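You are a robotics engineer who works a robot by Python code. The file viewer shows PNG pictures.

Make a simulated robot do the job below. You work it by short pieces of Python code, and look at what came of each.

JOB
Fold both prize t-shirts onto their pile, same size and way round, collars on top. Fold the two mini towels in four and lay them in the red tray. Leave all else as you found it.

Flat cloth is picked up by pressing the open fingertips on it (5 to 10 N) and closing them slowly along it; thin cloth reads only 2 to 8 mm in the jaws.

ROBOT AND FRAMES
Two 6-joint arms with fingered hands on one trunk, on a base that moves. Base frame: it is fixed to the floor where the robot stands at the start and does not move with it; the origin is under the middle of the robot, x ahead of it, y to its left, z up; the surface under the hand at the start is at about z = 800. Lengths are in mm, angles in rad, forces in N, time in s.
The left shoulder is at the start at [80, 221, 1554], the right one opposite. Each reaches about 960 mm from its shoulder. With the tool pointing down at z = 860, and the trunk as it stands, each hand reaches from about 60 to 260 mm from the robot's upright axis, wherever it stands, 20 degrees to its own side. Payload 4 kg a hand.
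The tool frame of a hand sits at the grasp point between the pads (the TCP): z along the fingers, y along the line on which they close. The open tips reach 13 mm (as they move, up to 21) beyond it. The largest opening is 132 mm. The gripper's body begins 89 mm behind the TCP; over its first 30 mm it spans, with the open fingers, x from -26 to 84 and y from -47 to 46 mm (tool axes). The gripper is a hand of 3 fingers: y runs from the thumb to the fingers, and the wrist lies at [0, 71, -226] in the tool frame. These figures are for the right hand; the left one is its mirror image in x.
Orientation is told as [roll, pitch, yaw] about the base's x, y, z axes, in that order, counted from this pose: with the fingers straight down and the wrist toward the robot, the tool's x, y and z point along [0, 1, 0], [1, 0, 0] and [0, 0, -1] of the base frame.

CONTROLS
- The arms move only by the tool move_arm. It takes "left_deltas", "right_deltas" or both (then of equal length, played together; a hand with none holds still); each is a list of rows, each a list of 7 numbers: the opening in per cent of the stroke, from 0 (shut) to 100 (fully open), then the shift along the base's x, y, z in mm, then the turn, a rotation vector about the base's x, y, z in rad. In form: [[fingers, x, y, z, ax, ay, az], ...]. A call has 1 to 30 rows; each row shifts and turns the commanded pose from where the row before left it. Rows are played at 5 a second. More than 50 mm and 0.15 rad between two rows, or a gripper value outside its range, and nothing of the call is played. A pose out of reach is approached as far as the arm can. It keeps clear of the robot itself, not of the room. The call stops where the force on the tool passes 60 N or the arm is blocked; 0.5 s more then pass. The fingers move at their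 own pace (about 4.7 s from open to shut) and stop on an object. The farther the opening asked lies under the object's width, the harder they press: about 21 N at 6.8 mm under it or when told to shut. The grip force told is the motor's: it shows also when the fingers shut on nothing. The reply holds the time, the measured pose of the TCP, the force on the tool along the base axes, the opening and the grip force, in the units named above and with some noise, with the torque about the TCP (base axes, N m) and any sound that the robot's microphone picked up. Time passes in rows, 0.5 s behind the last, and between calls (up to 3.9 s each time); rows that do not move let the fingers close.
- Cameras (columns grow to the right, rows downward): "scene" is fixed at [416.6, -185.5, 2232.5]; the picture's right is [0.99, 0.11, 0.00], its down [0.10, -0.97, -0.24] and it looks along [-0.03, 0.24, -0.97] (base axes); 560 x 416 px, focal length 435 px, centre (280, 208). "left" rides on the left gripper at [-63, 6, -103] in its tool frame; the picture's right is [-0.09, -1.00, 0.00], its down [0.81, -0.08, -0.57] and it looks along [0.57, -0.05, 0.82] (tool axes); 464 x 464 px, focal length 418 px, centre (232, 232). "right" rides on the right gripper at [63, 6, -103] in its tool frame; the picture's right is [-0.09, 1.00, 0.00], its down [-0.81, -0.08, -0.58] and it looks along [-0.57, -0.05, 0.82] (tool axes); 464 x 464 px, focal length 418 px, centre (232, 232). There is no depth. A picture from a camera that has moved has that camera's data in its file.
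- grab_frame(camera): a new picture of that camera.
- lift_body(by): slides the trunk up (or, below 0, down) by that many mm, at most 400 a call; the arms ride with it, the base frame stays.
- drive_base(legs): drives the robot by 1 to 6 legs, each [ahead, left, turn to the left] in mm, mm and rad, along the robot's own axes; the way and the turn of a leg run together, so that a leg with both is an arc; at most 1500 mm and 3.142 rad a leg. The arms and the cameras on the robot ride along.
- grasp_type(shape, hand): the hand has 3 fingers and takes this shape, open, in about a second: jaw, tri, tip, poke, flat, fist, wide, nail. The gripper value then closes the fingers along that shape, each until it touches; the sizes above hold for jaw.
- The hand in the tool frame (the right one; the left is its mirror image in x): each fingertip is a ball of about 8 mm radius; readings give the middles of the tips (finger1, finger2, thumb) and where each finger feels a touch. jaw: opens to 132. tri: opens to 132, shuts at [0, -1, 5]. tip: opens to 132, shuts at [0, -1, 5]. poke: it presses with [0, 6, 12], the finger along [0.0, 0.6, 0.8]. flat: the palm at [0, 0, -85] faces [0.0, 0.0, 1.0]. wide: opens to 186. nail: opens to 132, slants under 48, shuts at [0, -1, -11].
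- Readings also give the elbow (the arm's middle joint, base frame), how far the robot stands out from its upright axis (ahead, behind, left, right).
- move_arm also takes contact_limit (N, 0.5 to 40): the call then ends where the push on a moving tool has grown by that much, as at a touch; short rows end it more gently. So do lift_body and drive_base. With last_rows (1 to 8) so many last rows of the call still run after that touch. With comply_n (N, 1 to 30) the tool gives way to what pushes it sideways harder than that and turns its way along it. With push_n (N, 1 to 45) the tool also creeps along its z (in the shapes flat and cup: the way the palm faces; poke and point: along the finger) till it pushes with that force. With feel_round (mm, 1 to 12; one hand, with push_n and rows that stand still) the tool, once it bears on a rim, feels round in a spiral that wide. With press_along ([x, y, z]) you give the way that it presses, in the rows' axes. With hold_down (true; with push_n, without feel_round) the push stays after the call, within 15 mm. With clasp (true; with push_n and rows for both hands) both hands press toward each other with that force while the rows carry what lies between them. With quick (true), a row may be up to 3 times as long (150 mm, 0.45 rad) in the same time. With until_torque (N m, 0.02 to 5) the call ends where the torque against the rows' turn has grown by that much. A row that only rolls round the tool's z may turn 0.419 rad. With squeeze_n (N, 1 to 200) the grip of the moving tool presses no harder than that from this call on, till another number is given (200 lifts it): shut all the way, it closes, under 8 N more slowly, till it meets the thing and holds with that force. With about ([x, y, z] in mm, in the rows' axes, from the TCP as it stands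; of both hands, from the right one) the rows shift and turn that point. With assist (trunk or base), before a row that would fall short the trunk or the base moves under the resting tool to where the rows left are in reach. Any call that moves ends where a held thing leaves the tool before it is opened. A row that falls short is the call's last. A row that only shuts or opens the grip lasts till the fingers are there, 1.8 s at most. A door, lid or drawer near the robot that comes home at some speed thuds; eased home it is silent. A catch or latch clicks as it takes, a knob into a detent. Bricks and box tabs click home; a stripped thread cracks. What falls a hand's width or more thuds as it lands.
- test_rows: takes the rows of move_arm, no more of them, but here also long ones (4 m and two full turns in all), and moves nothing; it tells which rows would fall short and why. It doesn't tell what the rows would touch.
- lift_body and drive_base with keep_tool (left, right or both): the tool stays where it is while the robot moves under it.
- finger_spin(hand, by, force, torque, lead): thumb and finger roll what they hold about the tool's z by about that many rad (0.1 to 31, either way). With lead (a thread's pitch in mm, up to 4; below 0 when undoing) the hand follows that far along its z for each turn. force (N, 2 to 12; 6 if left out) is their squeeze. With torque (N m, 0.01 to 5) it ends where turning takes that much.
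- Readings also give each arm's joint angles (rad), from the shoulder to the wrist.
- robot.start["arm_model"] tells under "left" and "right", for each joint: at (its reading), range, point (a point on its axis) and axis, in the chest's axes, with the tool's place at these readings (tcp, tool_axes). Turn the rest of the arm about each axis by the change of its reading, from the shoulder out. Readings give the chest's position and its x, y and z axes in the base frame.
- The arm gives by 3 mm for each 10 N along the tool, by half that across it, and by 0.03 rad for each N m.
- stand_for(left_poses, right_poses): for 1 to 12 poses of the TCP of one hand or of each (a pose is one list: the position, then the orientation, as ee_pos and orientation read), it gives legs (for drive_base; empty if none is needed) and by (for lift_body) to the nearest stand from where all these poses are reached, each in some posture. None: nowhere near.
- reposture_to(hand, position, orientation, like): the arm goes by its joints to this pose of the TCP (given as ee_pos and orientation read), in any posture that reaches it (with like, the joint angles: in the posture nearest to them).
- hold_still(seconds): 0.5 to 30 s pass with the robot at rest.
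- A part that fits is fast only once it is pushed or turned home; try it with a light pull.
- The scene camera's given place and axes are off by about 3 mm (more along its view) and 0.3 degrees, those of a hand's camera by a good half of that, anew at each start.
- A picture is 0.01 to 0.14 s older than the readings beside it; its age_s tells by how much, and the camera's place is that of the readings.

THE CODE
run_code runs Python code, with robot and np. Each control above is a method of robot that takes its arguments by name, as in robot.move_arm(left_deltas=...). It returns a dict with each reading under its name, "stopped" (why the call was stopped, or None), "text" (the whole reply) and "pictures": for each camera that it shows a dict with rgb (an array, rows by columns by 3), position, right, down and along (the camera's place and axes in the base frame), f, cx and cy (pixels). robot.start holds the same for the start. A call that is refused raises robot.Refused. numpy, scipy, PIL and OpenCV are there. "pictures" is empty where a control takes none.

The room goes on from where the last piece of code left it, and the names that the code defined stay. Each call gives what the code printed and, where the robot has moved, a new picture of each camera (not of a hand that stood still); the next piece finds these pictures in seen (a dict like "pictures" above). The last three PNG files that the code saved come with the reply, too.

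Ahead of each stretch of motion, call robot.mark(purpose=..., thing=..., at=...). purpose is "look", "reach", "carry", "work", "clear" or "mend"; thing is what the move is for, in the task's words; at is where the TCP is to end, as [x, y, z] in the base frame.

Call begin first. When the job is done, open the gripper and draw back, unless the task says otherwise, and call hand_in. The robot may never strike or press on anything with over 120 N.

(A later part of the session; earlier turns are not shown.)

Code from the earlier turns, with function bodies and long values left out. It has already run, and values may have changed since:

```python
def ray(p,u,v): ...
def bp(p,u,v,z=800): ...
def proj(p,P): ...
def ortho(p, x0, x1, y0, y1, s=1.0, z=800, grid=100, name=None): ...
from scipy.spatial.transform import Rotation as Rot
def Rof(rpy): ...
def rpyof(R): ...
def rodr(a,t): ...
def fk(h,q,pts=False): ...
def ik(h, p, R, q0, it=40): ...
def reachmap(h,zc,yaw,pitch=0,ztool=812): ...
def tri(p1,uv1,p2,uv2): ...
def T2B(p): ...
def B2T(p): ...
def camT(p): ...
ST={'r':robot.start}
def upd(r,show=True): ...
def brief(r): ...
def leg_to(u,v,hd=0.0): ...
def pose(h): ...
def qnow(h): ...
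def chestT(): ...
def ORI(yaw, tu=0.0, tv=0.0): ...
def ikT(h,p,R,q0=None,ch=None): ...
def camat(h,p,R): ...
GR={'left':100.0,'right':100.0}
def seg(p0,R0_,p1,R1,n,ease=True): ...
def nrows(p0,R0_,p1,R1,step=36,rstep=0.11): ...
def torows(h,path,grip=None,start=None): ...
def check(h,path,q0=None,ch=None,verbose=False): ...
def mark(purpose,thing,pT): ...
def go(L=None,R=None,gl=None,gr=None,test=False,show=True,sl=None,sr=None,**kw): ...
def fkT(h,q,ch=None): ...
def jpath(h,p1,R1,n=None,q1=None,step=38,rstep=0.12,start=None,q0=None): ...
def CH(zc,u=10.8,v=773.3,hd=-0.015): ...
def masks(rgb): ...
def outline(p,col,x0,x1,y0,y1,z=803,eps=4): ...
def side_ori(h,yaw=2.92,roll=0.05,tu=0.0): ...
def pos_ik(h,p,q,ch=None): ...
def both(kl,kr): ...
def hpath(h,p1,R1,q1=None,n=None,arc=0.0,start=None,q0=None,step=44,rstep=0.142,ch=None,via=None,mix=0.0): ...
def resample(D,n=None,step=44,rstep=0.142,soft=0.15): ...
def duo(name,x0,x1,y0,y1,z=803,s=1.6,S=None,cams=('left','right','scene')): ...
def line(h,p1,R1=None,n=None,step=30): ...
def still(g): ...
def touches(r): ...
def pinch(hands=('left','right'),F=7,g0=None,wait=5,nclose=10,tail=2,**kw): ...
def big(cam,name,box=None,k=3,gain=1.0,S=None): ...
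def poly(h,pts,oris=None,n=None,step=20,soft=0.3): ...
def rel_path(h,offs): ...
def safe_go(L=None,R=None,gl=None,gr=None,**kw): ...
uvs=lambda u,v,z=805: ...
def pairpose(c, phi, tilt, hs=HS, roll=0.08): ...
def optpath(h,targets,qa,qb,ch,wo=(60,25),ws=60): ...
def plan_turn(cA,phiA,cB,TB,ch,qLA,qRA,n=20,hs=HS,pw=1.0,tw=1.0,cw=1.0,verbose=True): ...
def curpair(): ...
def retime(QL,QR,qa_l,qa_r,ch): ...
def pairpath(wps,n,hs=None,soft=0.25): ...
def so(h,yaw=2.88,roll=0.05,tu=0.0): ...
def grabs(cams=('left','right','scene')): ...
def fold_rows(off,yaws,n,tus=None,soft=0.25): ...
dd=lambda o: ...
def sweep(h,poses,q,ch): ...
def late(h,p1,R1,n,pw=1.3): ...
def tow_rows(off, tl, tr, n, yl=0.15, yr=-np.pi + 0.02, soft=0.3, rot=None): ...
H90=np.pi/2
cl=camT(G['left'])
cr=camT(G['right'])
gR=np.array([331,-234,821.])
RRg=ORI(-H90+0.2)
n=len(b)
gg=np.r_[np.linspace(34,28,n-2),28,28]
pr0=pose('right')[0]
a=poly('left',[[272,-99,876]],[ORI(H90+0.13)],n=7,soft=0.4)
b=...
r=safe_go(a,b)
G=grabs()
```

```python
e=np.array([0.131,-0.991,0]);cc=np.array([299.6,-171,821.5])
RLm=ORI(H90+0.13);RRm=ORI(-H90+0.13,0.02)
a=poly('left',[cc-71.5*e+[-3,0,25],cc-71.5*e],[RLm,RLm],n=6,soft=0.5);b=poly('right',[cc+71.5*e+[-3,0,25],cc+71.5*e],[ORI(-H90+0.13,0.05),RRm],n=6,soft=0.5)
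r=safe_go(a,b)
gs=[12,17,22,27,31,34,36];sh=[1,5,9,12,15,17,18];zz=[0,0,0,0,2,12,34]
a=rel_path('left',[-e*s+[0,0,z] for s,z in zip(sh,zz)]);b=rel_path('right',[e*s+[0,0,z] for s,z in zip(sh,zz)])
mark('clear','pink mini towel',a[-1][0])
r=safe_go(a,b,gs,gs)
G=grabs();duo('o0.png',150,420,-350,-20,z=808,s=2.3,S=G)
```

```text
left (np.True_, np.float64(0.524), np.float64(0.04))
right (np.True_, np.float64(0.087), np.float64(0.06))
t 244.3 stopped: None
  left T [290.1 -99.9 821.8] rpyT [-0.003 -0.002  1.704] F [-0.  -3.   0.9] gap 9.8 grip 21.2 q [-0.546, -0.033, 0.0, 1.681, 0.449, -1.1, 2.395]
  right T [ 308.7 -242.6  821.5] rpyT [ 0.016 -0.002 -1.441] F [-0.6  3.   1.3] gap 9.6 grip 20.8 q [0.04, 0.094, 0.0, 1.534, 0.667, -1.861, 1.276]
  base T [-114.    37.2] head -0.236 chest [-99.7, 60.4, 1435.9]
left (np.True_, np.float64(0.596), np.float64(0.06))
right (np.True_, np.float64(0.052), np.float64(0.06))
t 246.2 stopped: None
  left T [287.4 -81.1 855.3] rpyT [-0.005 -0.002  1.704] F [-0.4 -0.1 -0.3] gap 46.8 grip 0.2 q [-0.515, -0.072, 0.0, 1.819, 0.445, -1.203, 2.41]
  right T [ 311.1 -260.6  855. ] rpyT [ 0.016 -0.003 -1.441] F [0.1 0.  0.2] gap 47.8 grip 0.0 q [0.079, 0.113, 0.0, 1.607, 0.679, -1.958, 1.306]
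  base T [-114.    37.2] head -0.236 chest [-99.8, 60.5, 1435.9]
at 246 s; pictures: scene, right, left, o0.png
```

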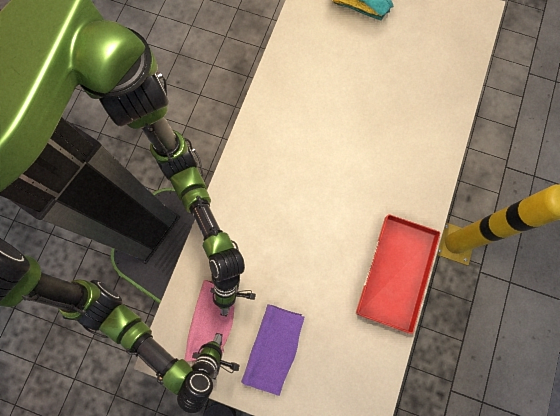

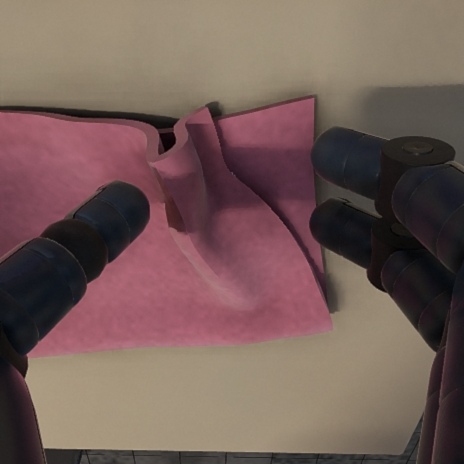

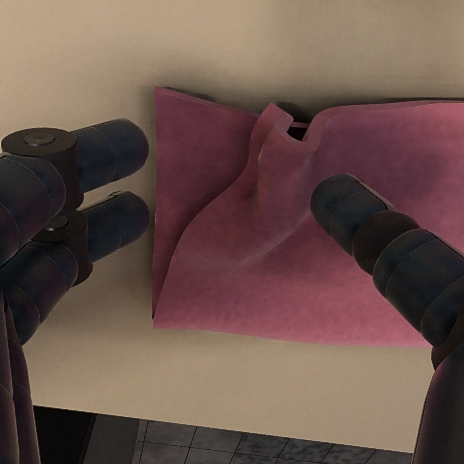

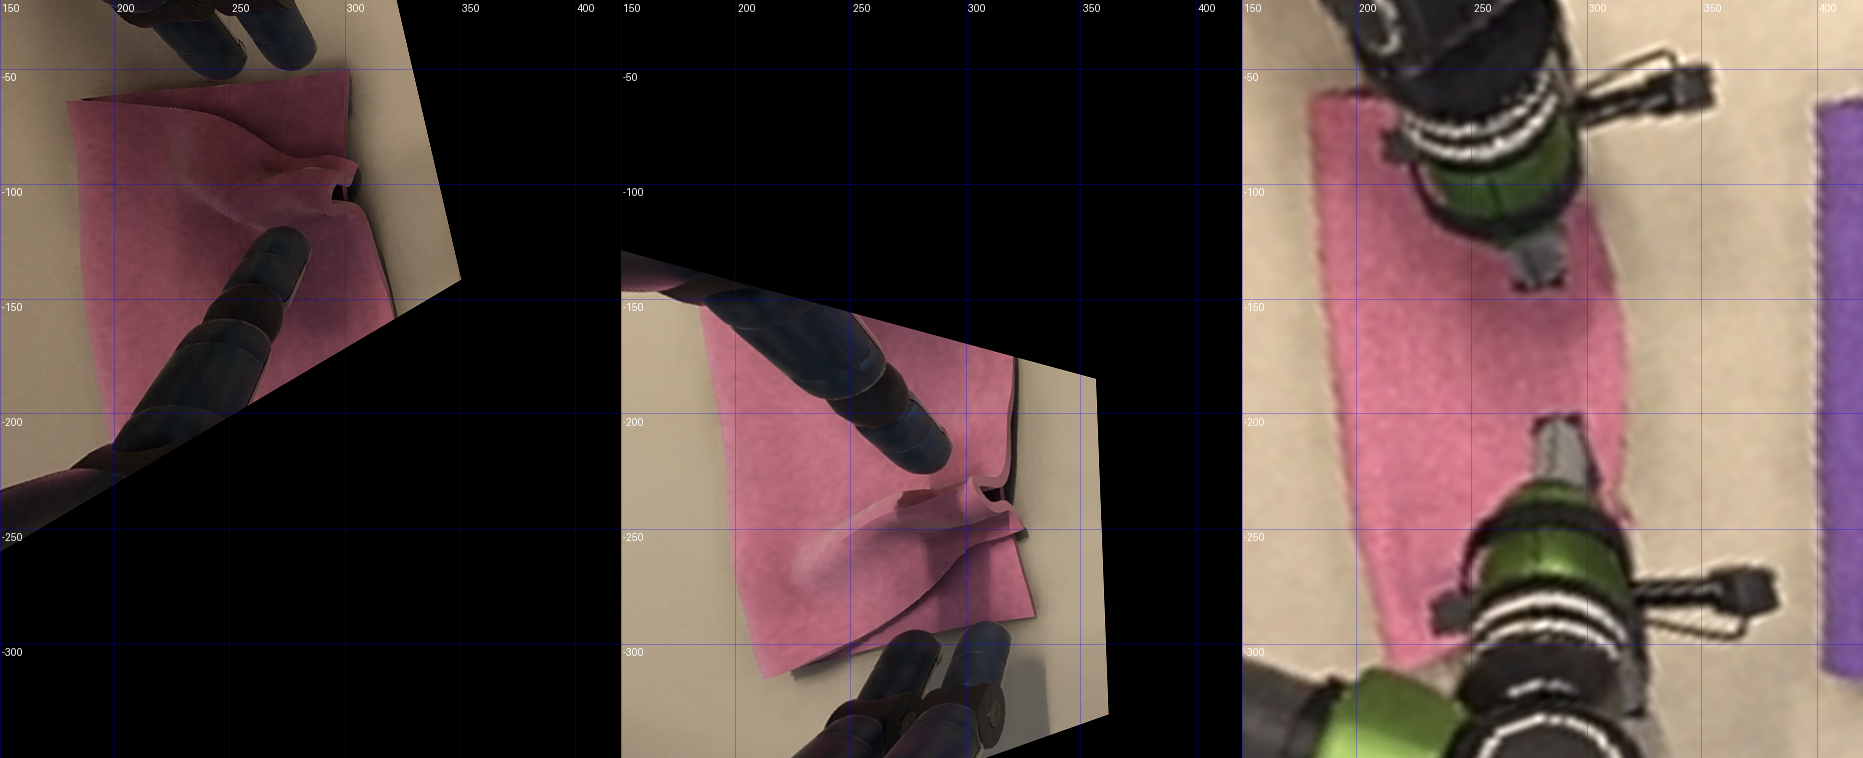

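```python
sL=np.array([291,-94,818.8]);sR=np.array([309,-243,818.8])
mark('mend','pink mini towel, smooth the corners',sL-68*e)
a=poly('left',[sL+[0,0,22],sL+[0,0,3]],n=4,soft=0.3);b=poly('right',[sR+[0,0,22],sR+[0,0,3]],n=4,soft=0.3)
RLs=pose('left')[1];RRs=pose('right')[1]
for s in np.linspace(3,66,10):
    a.append((sL-e*s,RLs));b.append((sR+e*s,RRs))
for s,z in ((72,5),(76,16),(78,30)):
    a.append((sL-e*s+[0,0,z],RLs));b.append((sR+e*s+[0,0,z],Rot.from_rotvec([0,-z*0.004,0]).as_matrix()@RRs))
r=safe_go(a,b)
G=grabs();duo('o0.png',150,420,-350,-20,z=808,s=2.3,S=G)
```

```text
left (np.True_, np.float64(0.599), np.float64(0.05))
right (np.True_, np.float64(0.073), np.float64(0.07))
t 250.2 stopped: None
  left T [281.1 -16.9 848.7] rpyT [-0.003 -0.002  1.704] F [-0.4 -0.1 -0.9] gap 46.6 grip 0.1 q [-0.377, -0.194, 0.0, 1.916, 0.515, -1.246, 2.272]
  right T [ 320.2 -320.9  848.9] rpyT [ 0.136 -0.018 -1.443] F [-0.1  0.5  0.5] gap 46.0 grip 0.0 q [0.225, 0.131, 0.0, 1.567, 0.67, -1.937, 1.098]
  base T [-114.    37.1] head -0.236 chest [-99.7, 60.4, 1435.9]
at 250 s; pictures: scene, right, left, o0.png
```

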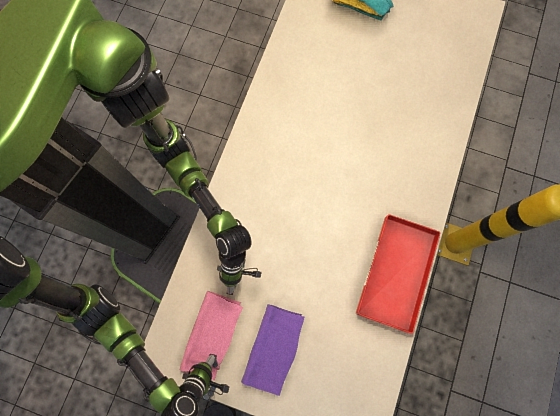

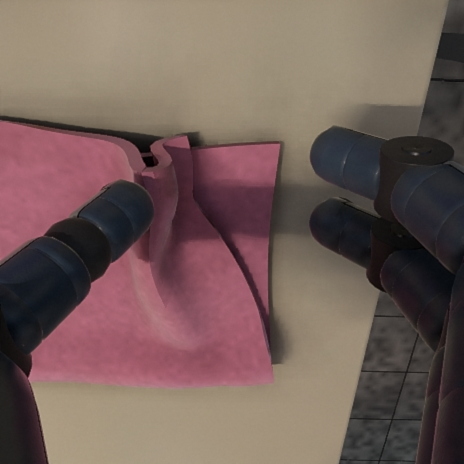

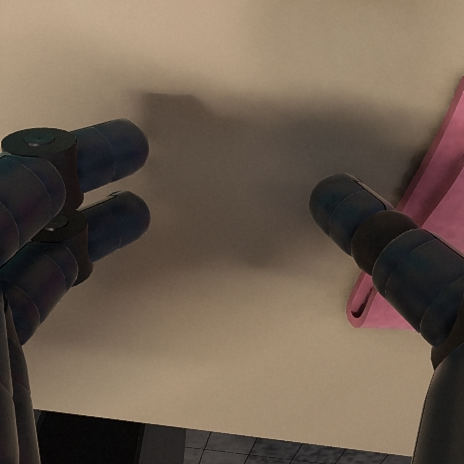

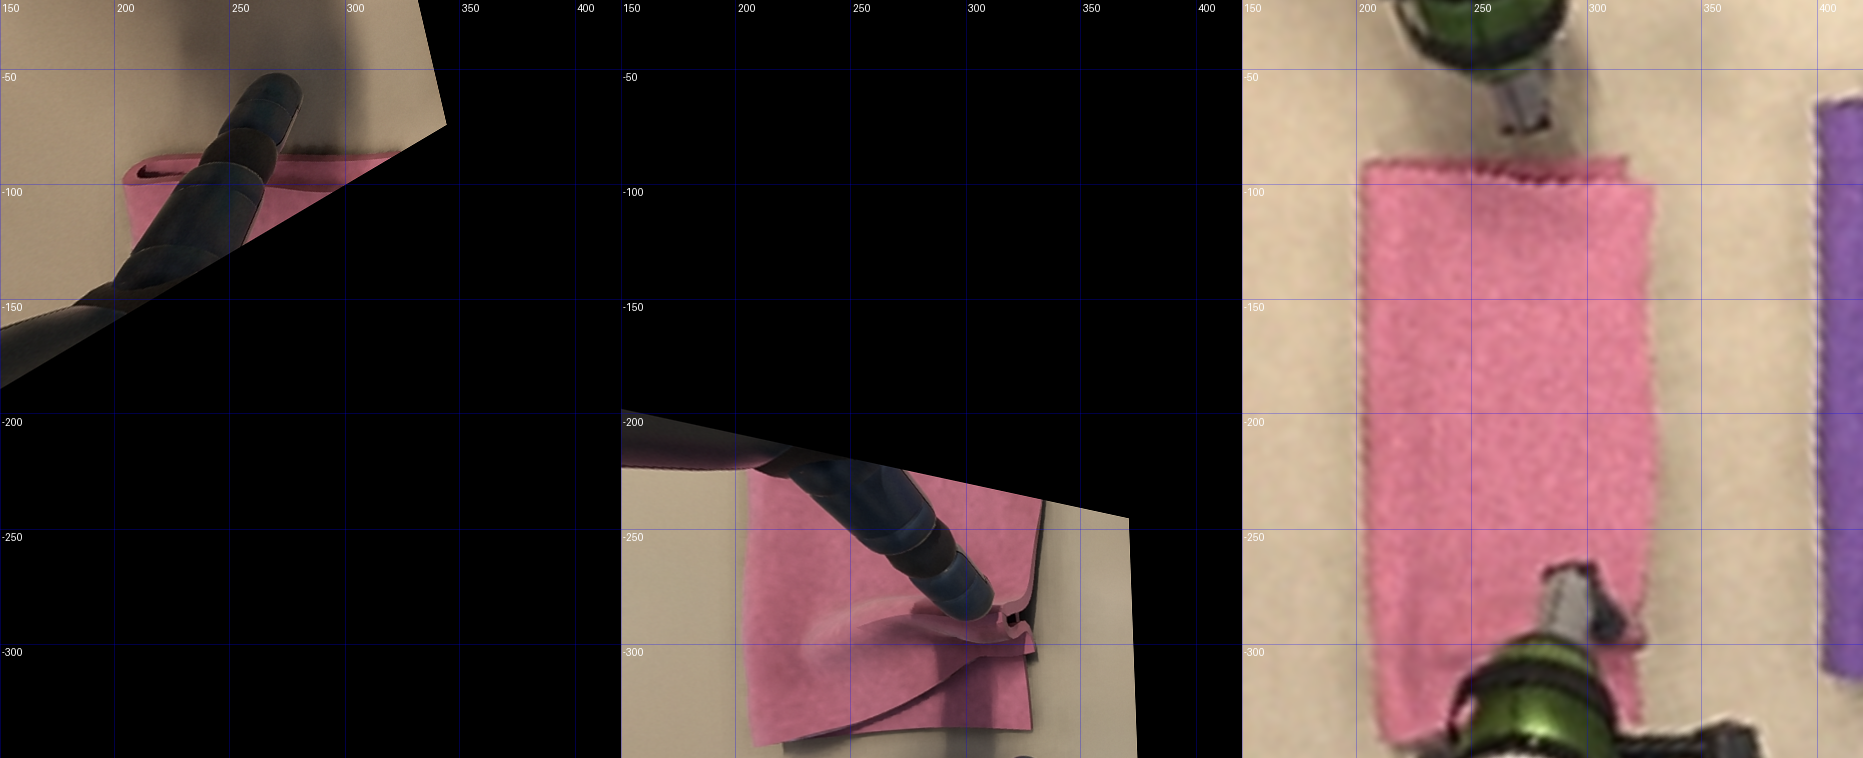

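```python
G=grabs()
import inspect
print(pose('left')[0], pose('right')[0])
duo('d.png',150,600,-420,30,z=806,s=1.6,S=G)
big('right','r.png',(0,0,464,464),2,1.0,G)
big('left','l.png',(0,0,464,464),2,1.0,G)
```

```text
[281.07585608 -16.88706991 848.7       ] [ 320.23294724 -320.89286297  848.9       ]
at 250 s; pictures: r.png, l.png
```

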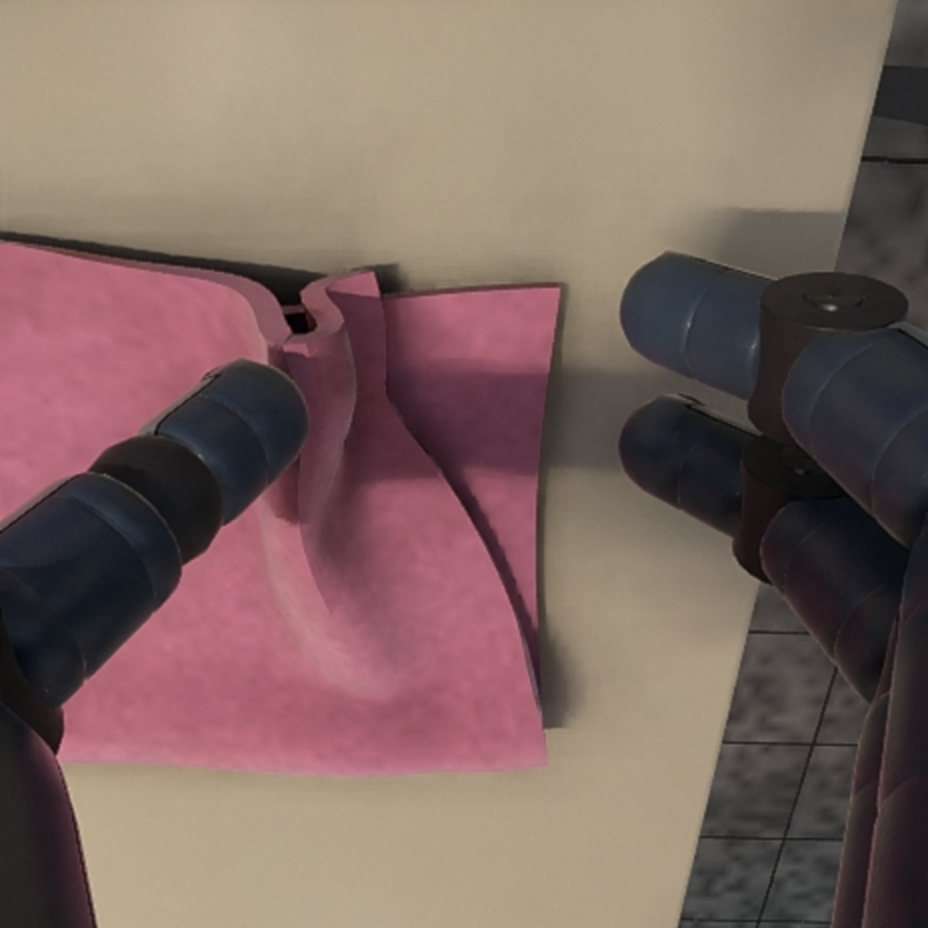

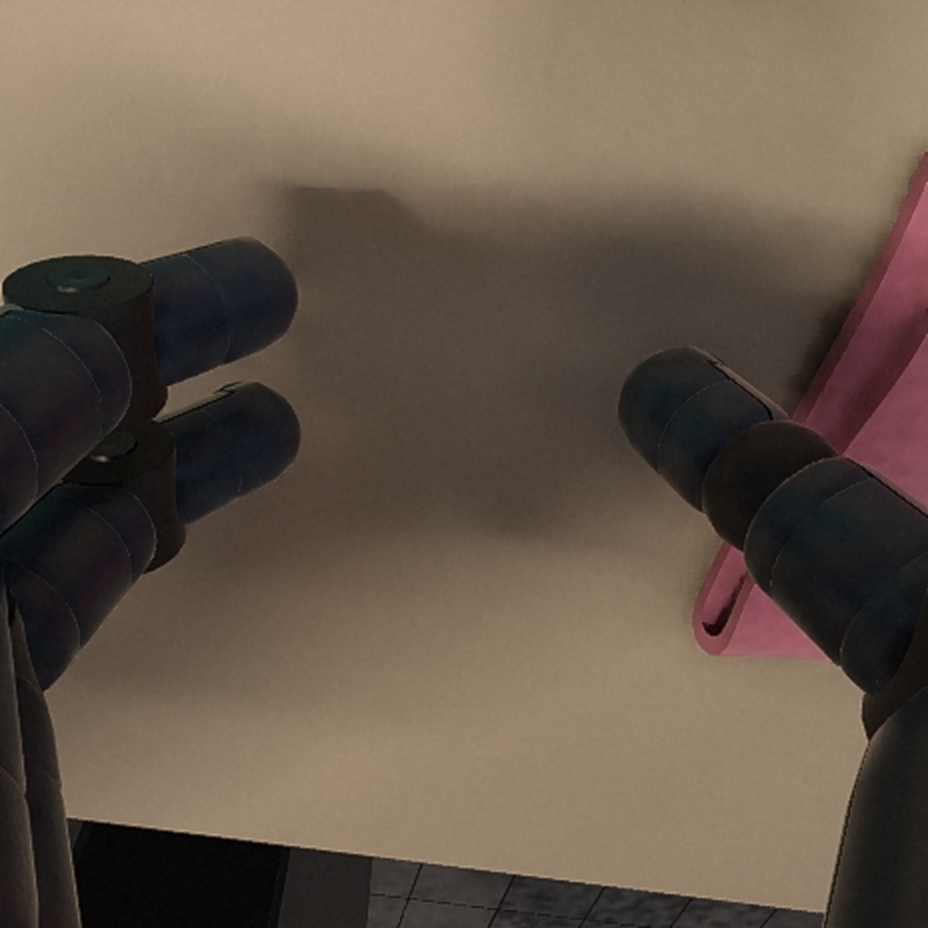

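```python
duo('d2.png',150,600,-420,30,z=806,s=1.6,S=G,cams=('right','scene'))
big('scene','s.png',None,2,1.0,G)
print(ST['r']['text'])
```

```text
time_s: 250.2
left_ee_pos: [269.5, -81.6, 848.7]
left_orientation: [-0.003, -0.002, 1.47]
left_force: [-0.4, 0.0, -0.9]
left_wrist_torque: [-0.02, -0.07, 0.02]
left_finger_gap: 46.6
left_grasp_force: 0.1
left_shape: jaw
left_fingertips: [[-11.7, 31.2, 5.4], [12.3, 30.6, 5.0], [-0.5, -32.4, 3.5]]
left_joint angles: [-0.377, -0.194, 0.0, 1.916, 0.515, -1.246, 2.272]
left_elbow: [47.0, 248.0, 1061.0]
right_ee_pos: [237.1, -386.4, 848.9]
right_orientation: [0.136, -0.018, -1.677]
right_force: [0.0, 0.5, 0.5]
right_wrist_torque: [-0.1, 0.04, -0.05]
right_finger_gap: 46.0
right_grasp_force: 0.0
right_shape: jaw
right_fingertips: [[11.6, 30.2, 4.6], [-12.5, 30.6, 5.5], [0.0, -32.1, 4.1]]
right_joint angles: [0.225, 0.131, 0.0, 1.567, 0.67, -1.937, 1.098]
right_elbow: [-65.0, -227.0, 1069.0]
left joints allow a turn about the tool's z of: [1.222, -0.524]
right joints allow a turn about the tool's z of: [1.92, 0.0]
trunk travel left (down, up): [-689.0, 151.0]
robot x, y, heading: [-102.3, 62.5, -0.47]
stands out: [580.0, 290.0, 310.0, 380.0]
chest position: [-99.7, 60.4, 1435.9]
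chest axes: [[0.8896, -0.4567, -0.0017], [0.4567, 0.8896, 0.0003], [0.0014, -0.0011, 1.0]]
at 250 s; pictures: d2.png, s.png
```

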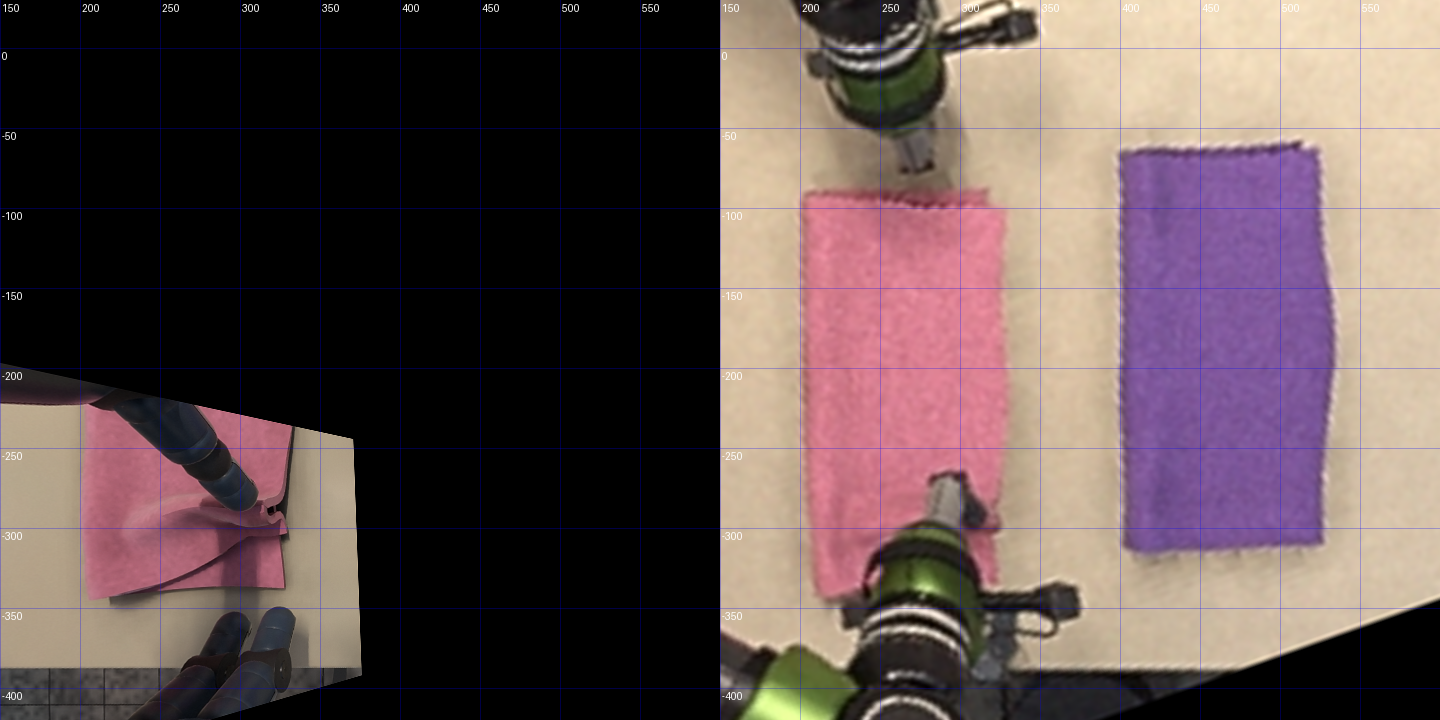

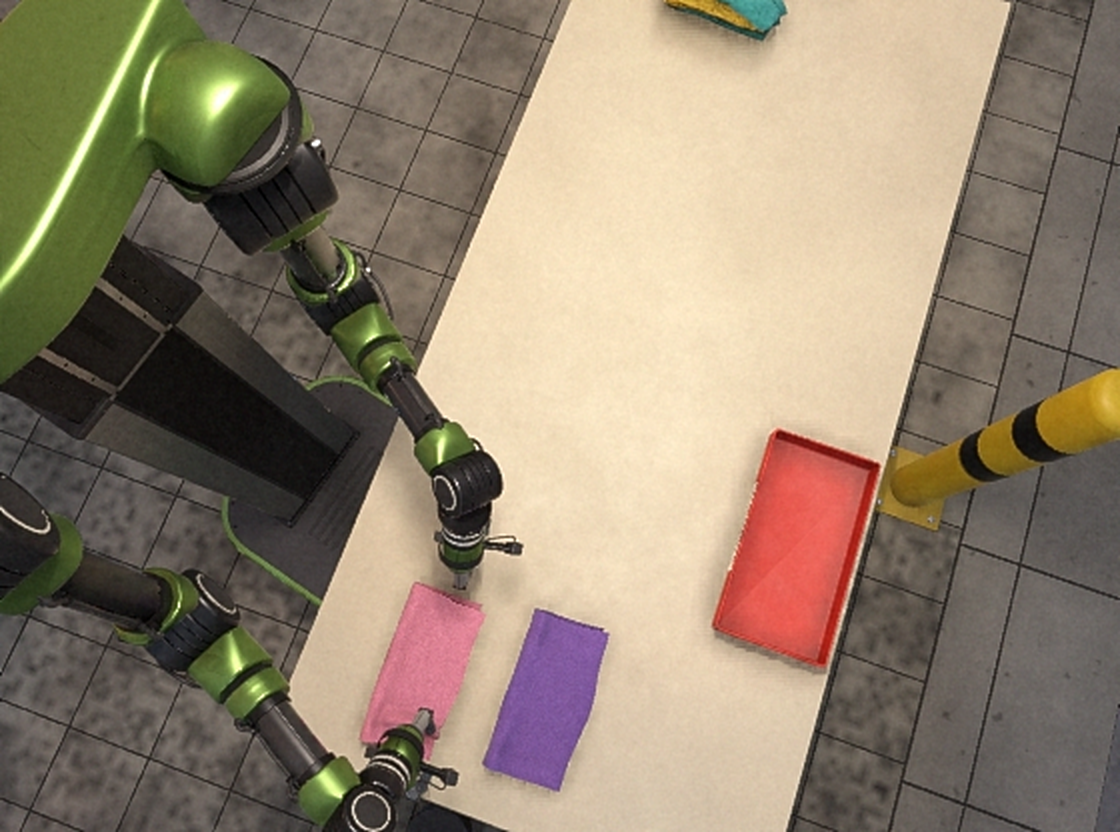

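```python
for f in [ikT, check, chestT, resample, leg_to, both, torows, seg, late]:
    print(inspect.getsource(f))
print(CH if 'CH' in globals() else None, chestT())
for p,R in [((269,-216,826),ORI(np.pi/2+0.04)),((269,-216,965),ORI(np.pi/2+0.04)),((300,-180,990),ORI(np.pi/2+0.04))]:
    print('L',p,ikT('left',np.array(p,float),R))
for p in [(230,-440,950),(200,-460,960),(180,-420,950)]:
    for yaw in (-1.44,-1.8,-2.2):
        for tu in (0.15,0.35):
            q,ok,mg=ikT('right',np.array(p,float),ORI(yaw,tu))
            print('R',p,yaw,tu,np.round(q,2),ok,np.round(mg,2))
```

```text
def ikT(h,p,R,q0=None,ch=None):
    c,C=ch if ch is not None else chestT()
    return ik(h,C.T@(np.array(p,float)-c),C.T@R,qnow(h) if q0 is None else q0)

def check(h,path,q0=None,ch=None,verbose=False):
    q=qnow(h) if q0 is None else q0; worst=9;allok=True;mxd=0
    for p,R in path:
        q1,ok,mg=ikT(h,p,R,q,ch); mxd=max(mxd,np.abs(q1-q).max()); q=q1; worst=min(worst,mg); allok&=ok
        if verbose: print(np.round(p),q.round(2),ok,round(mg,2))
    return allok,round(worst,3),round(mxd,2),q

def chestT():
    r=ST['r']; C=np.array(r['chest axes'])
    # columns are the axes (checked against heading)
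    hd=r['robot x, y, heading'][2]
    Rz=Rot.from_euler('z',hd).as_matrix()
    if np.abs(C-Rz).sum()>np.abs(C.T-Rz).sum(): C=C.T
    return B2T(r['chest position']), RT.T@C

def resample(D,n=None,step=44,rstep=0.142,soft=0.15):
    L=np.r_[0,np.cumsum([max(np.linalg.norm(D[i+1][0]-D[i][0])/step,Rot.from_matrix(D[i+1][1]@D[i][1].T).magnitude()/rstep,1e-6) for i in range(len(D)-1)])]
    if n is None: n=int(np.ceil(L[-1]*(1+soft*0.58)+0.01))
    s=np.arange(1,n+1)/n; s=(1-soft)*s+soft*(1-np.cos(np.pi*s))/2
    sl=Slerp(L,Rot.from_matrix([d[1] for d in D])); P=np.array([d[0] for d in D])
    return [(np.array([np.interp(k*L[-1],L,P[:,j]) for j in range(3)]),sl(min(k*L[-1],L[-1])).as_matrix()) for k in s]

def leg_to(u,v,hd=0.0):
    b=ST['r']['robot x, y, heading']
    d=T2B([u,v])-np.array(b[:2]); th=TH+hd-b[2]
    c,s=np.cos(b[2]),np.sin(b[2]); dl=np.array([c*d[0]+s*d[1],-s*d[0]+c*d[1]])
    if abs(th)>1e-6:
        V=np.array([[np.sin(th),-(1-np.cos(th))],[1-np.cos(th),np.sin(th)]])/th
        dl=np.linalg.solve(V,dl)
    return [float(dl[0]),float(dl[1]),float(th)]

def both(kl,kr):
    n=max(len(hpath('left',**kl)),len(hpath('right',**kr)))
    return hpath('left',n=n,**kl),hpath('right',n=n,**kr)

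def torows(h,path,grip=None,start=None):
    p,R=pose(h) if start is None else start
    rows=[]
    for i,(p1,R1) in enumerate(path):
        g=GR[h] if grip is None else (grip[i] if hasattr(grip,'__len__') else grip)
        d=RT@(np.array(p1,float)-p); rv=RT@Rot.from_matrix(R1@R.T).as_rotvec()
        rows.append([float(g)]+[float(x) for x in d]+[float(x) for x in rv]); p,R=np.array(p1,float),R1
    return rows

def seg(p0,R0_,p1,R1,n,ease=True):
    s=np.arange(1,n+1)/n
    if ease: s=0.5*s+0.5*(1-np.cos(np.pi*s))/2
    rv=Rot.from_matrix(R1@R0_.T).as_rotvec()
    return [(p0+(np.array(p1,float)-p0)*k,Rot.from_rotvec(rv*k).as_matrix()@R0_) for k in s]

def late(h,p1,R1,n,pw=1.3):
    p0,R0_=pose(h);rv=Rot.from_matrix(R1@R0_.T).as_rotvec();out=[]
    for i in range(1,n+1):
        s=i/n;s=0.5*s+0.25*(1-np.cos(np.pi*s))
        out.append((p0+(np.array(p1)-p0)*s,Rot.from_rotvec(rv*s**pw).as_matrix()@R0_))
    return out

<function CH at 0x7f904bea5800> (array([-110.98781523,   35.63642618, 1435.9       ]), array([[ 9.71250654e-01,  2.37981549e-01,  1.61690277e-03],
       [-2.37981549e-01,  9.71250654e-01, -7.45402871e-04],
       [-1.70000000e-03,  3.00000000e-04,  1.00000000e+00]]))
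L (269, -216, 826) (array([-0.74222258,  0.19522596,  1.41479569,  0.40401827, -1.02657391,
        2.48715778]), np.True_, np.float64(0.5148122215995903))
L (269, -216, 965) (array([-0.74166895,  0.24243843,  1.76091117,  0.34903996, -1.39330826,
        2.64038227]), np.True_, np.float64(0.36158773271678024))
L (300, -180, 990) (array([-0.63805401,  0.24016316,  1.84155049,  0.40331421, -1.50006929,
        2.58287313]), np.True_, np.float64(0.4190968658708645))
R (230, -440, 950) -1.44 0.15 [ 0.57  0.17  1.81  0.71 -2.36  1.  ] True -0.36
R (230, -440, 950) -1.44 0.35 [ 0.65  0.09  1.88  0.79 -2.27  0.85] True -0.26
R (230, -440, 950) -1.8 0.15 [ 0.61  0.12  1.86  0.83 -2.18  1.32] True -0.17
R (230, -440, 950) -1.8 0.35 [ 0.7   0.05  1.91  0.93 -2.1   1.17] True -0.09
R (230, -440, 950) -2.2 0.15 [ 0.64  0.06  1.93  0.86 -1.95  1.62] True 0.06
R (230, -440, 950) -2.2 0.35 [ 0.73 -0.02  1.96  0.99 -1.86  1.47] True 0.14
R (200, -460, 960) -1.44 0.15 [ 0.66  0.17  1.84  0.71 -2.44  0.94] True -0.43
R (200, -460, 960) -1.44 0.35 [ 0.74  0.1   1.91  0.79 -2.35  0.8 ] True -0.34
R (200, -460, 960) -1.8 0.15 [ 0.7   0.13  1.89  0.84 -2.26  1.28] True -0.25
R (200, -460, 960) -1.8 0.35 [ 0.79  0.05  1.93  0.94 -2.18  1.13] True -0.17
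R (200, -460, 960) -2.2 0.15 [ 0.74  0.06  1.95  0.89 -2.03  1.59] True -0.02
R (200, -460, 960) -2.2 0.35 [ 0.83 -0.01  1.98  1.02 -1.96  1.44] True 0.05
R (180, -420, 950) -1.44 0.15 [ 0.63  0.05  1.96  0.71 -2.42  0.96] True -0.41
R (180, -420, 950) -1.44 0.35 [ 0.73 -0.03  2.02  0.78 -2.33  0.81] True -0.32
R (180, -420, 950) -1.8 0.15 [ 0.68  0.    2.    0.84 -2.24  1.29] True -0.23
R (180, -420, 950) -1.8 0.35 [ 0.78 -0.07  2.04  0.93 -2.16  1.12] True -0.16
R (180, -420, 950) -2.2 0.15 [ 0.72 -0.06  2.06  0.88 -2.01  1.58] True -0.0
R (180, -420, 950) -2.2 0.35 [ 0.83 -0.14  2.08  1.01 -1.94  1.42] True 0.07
at 250 s; pictures: none, as the robot has not moved
```

```python
print(ST['r']['time_s'],pose('left')[0],pose('right')[0],GR)
RL=ORI(np.pi/2+0.04)
RP=ORI(-2.7,0.15)
print(ikT('right',np.array([245,-440,945.]),RP))
n=13
PR=hpath('right',(245,-440,945),RP,n=n,via=(0,-10,20))
PL=poly('left',[(276,-110,862),(270,-195,856),(269,-214,843),(269,-216,826)],[ORI(1.66),ORI(1.62),RL,RL],n=n,soft=0.6)
for a,b in zip(PL,PR): print(np.round(a[0]),np.round(b[0]),round(np.linalg.norm(a[0][:2]-b[0][:2])))
print(check('left',PL),check('right',PR))
gl=list(np.linspace(GR['left'],45,5)[1:])+[45]*(n-4)
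t=go(L=PL,R=PR,gl=gl,test=True)
```

```text
250.2 [281.07585608 -16.88706991 848.7       ] [ 320.23294724 -320.89286297  848.9       ] {'left': 36.0, 'right': 36.0}
(array([ 0.61206666, -0.01376335,  1.98288007,  0.77377898, -1.60444985,
        2.00113315]), np.True_, np.float64(0.40268015479474784))
[281. -25. 850.] [ 315. -331.  860.] 308
[280. -38. 852.] [ 310. -342.  872.] 306
[279. -53. 854.] [ 304. -353.  883.] 301
[278. -72. 857.] [ 298. -364.  893.] 293
[277. -92. 859.] [ 292. -375.  903.] 283
[ 276. -114.  862.] [ 286. -385.  912.] 271
[ 274. -137.  860.] [ 280. -395.  920.] 258
[ 273. -159.  859.] [ 274. -404.  927.] 245
[ 271. -180.  857.] [ 267. -413.  933.] 233
[ 270. -198.  854.] [ 261. -421.  938.] 223
[ 269. -211.  845.] [ 256. -428.  941.] 218
[ 269. -215.  835.] [ 250. -434.  944.] 220
[ 269. -216.  826.] [ 245. -440.  945.] 225
(np.True_, np.float64(0.49), np.float64(0.06), array([-0.74222262,  0.19522586,  1.41479591,  0.40401815, -1.02657396,
        2.48715793])) (np.True_, np.float64(0.081), np.float64(0.08), array([ 0.61207108, -0.01375968,  1.98285296,  0.77378933, -1.60444234,
        2.0011175 ]))
every row is in reach
left fingertips at the last pose, as now bent (base frame): [[229.0, -244.0, 821.0], [205.0, -240.0, 821.0], [205.0, -305.0, 822.0]]
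right fingertips at the last pose, as now bent (base frame): [[109.0, -503.0, 937.0], [104.0, -480.0, 935.0], [168.0, -479.0, 945.0]]
at 250 s; pictures: scene
```

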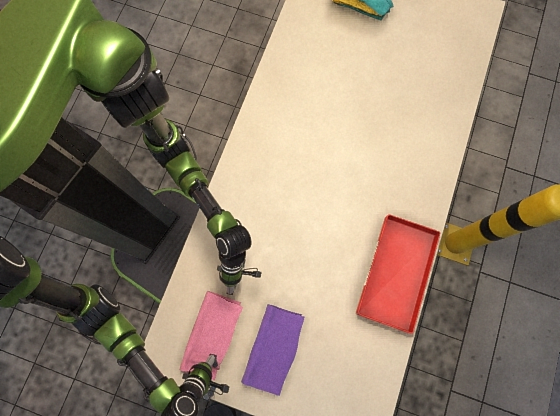

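```python
mark('reach','pink mini towel',(269,-216,826))
r=safe_go(L=PL,R=PR,gl=gl)
```

```text
left (np.True_, np.float64(0.49), np.float64(0.06))
right (np.True_, np.float64(0.081), np.float64(0.08))
t 253.3 stopped: None
  left T [ 268.5 -216.9  825.6] rpyT [-0.002  0.003  1.613] F [-0.6  0.4  0. ] gap 58.4 grip 0.1 q [-0.75, 0.185, 0.0, 1.431, 0.396, -1.021, 2.496]
  right T [ 244.7 -440.2  944.9] rpyT [ 0.063  0.138 -2.695] F [0.5 0.1 0.6] gap 46.6 grip 0.2 q [0.621, -0.023, 0.0, 1.997, 0.782, -1.611, 1.997]
  base T [-114.    37.2] head -0.236 chest [-100.3, 59.5, 1435.9]
at 253 s; pictures: scene, right, left
```

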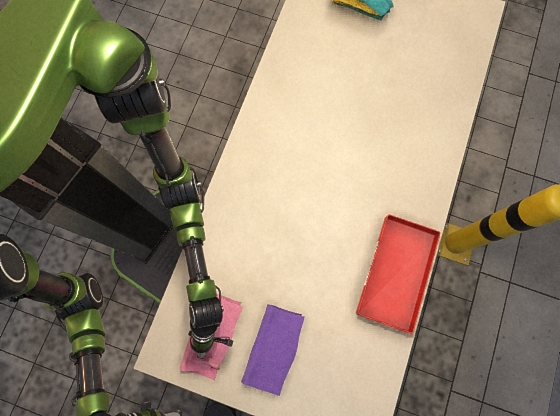

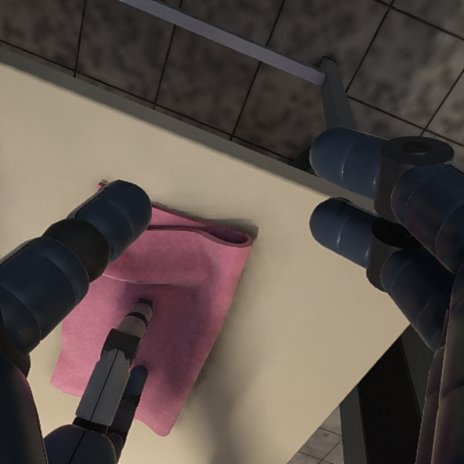

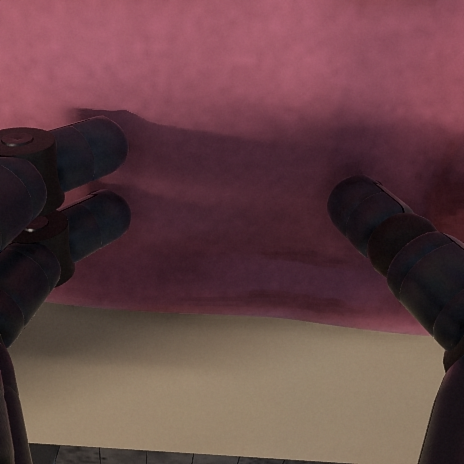

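```python
mark('work','pink mini towel',(269,-216,818))
r=pinch(hands=('left',),F=8)
```

```text
t 259.7 stopped: None
  left T [ 269.4 -216.6  816.5] rpyT [-0.005  0.005  1.613] F [0.1 1.5 8.8] gap 13.2 grip 21.1 q [-0.749, 0.188, 0.0, 1.4, 0.405, -0.993, 2.48]
  right T [ 244.3 -440.2  944.9] rpyT [ 0.065  0.138 -2.695] F [0.3 0.3 0.6] gap 46.6 grip 0.1 q [0.621, -0.021, 0.0, 1.993, 0.782, -1.611, 1.995]
  base T [-114.    37.2] head -0.236 chest [-100.7, 60.3, 1435.9]
    left_fingertips: [[-12.6, 8.9, 2.4], [11.9, 9.6, 2.6], [-0.3, -10.8, 1.3]]
    right_fingertips: [[11.6, 30.2, 4.6], [-12.5, 30.6, 5.5], [-0.6, -33.4, 3.4]]
at 260 s; pictures: scene, left
```

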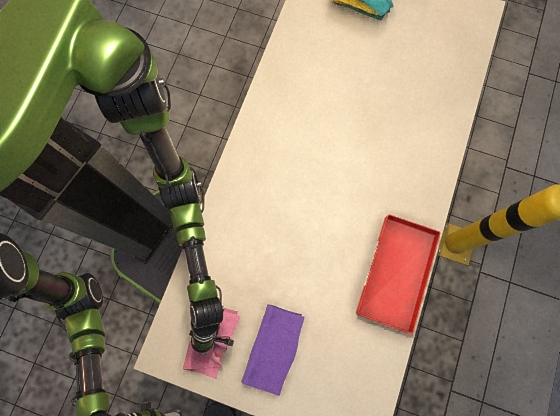

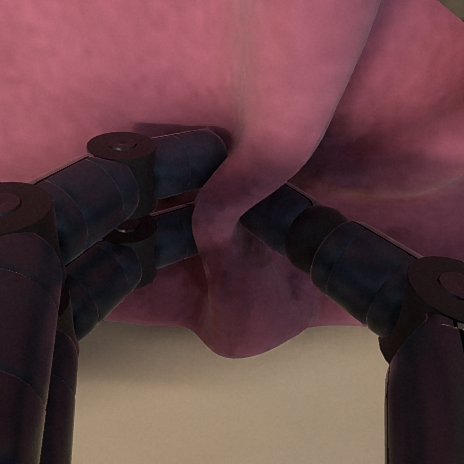

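```python
mark('work','pink mini towel',(269,-216,975))
r=safe_go(L=line('left',(269,-216,975),RL,n=10))
G=grabs()
big('right','r.png',None,2,1.3,G)
big('left','l.png',None,2,1.3,G)
```

```text
left (np.True_, np.float64(0.354), np.float64(0.05))
t 262.2 stopped: None
  left T [ 268.7 -215.6  972. ] rpyT [ 0.007 -0.002  1.604] F [-0.4  0.1 -0.4] gap 12.0 grip 20.6 q [-0.745, 0.243, 0.0, 1.787, 0.353, -1.421, 2.648]
  right T [ 244.6 -440.7  944.8] rpyT [ 0.065  0.138 -2.695] F [0.3 0.2 0.6] gap 46.6 grip 0.0 q [0.623, -0.023, 0.0, 1.995, 0.782, -1.611, 1.995]
  base T [-114.    37.2] head -0.236 chest [-100.2, 59.3, 1435.9]
at 263 s; pictures: scene, left, r.png, l.png
```

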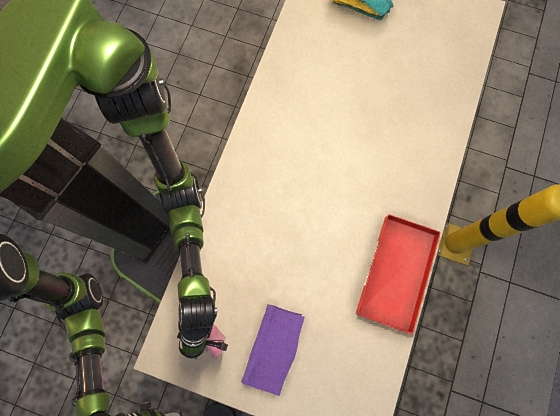

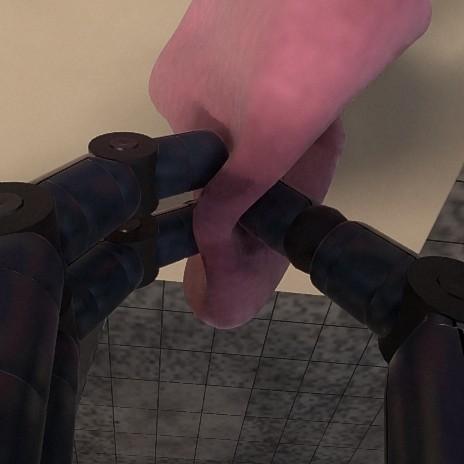

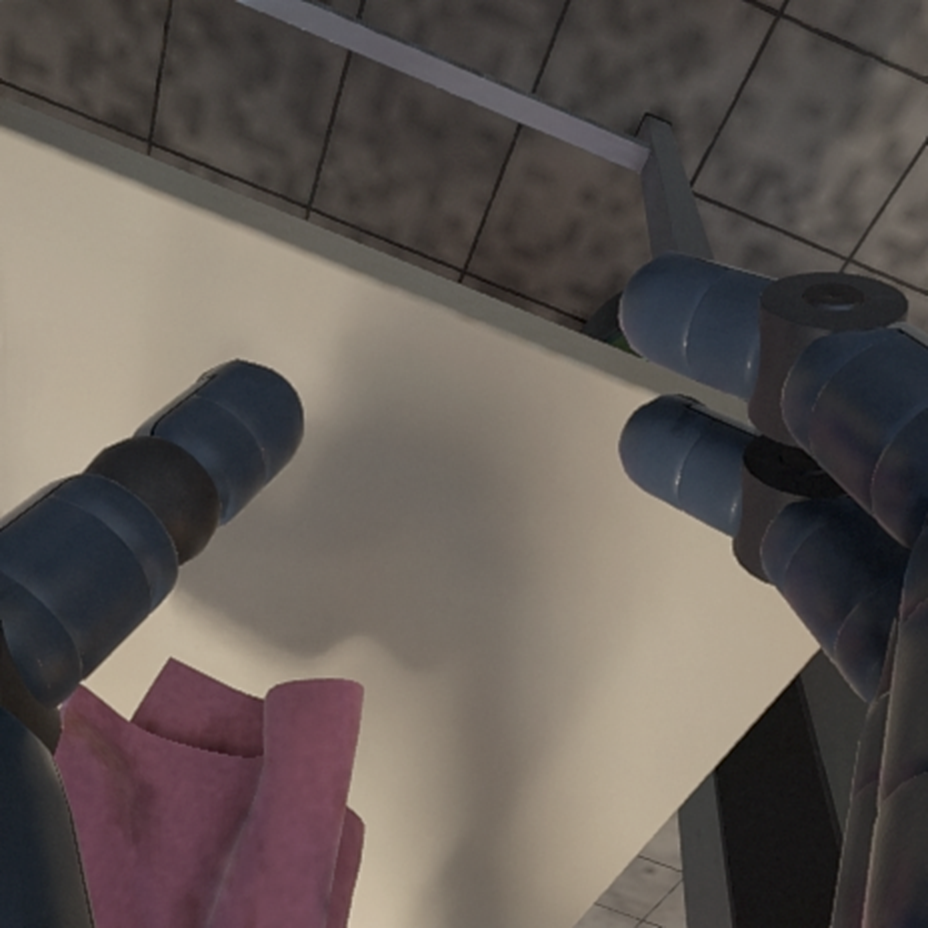

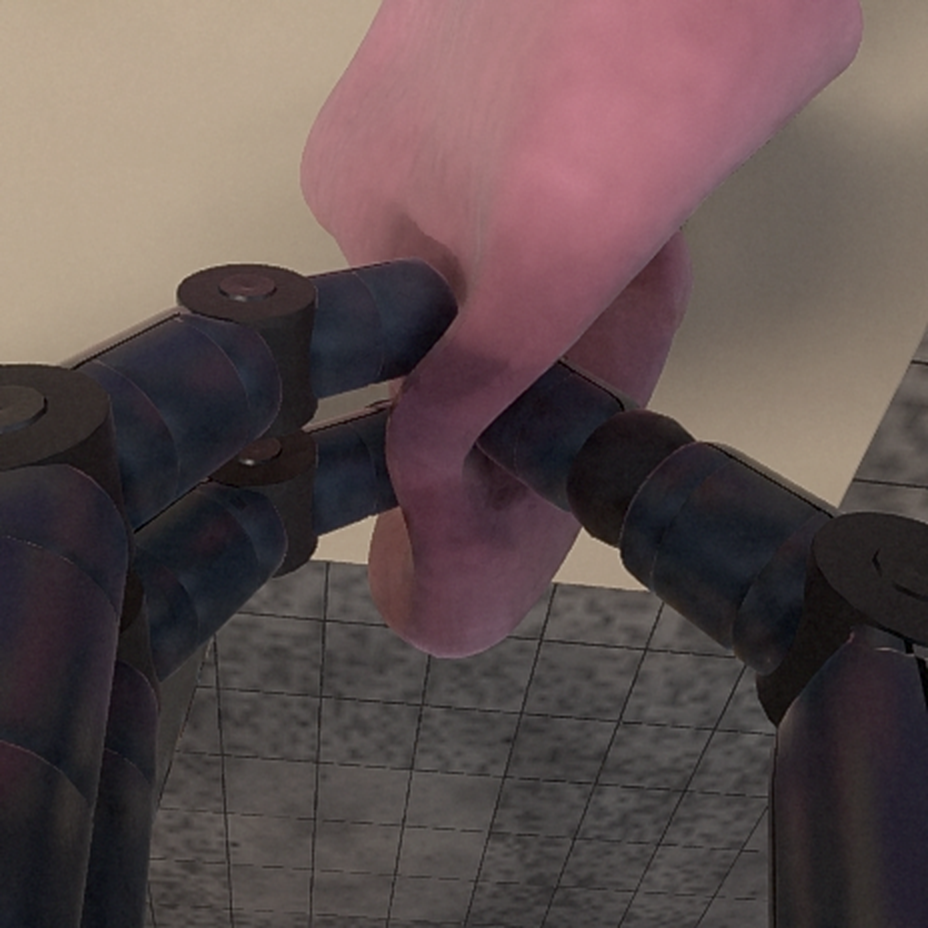

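```python
c=camT(G['right'])
def onv(c,px,py,v):
    p=np.array(c['position']); d=np.array(c['along'])+(px-c['cx'])/c['f']*np.array(c['right'])+(py-c['cy'])/c['f']*np.array(c['down'])
    t=(v-p[1])/d[1]; return p+t*d
for nm,(x,y) in dict(a=(80,686),b=(171,658),c=(268,690),d=(360,682),e=(362,815),f=(350,928),g=(215,928),h=(135,722),i=(262,755)).items():
    print(nm,[np.round(onv(c,x/2,y/2,v)) for v in (-245,-225,-205)])
px=proj(camT(G['scene']),np.array([269,-216,940.]))
print(px)
big('scene','s.png',(165,300,255,385),10,1.0,G)
```

```text
a [array([ 323., -245.,  871.]), array([ 328., -225.,  857.]), array([ 334., -205.,  843.])]
b [array([ 301., -245.,  848.]), array([ 305., -225.,  832.]), array([ 309., -205.,  816.])]
c [array([ 265., -245.,  847.]), array([ 266., -225.,  831.]), array([ 267., -205.,  815.])]
d [array([ 234., -245.,  828.]), array([ 232., -225.,  811.]), array([ 231., -205.,  794.])]
e [array([ 219., -245.,  881.]), array([ 217., -225.,  868.]), array([ 214., -205.,  855.])]
f [array([ 213., -245.,  917.]), array([ 210., -225.,  907.]), array([ 207., -205.,  897.])]
g [array([ 251., -245.,  930.]), array([ 251., -225.,  920.]), array([ 251., -205.,  911.])]
h [array([ 301., -245.,  877.]), array([ 305., -225.,  864.]), array([ 309., -205.,  850.])]
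i [array([ 258., -245.,  873.]), array([ 258., -225.,  859.]), array([ 259., -205.,  845.])]
[205.27185826 338.46438456]
at 263 s; pictures: s.png
```

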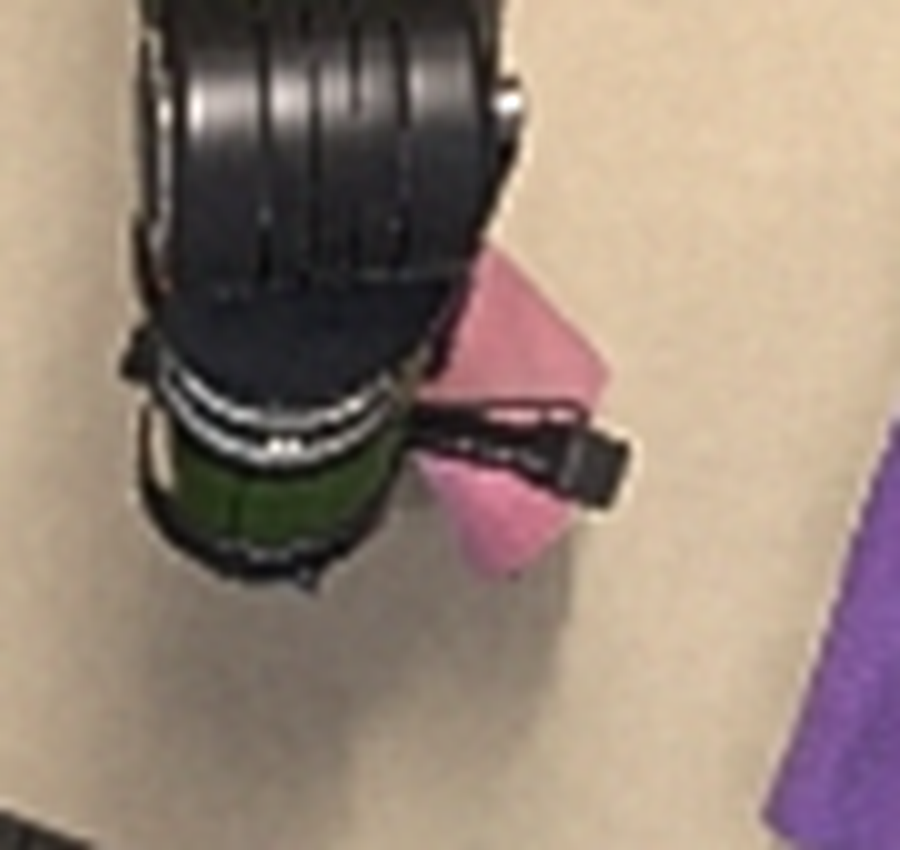

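```python
def scan(u,v,hd,z=1436):
    ch=CH(u,v,hd,z) if len(inspect.signature(CH).parameters)>=4 else None
    q=qnow('left'); out=[]
    for p,R in [((600,-150,1000),ORI(H90)),((764,-100,1000),ORI(H90)),((764,0,925),ORI(H90,0,-0.1)),((764,140,845),ORI(H90,0,-0.25)),((764,285,836),ORI(H90,0,-0.25)),((764,285,900),ORI(H90,0,-0.2)),((468,-188,817),ORI(H90)),((468,-188,990),ORI(H90))]:
        q,ok,mg=ikT('left',np.array(p,float),R,q,ch); out.append((bool(ok),round(float(mg),2),round(float(q[2]),2)))
    return out
print(H90)
duo('t.png',620,920,-60,400,z=843,s=2,S=G,cams=('scene',))
```

```text
1.5707963267948966
at 263 s; pictures: t.png
```

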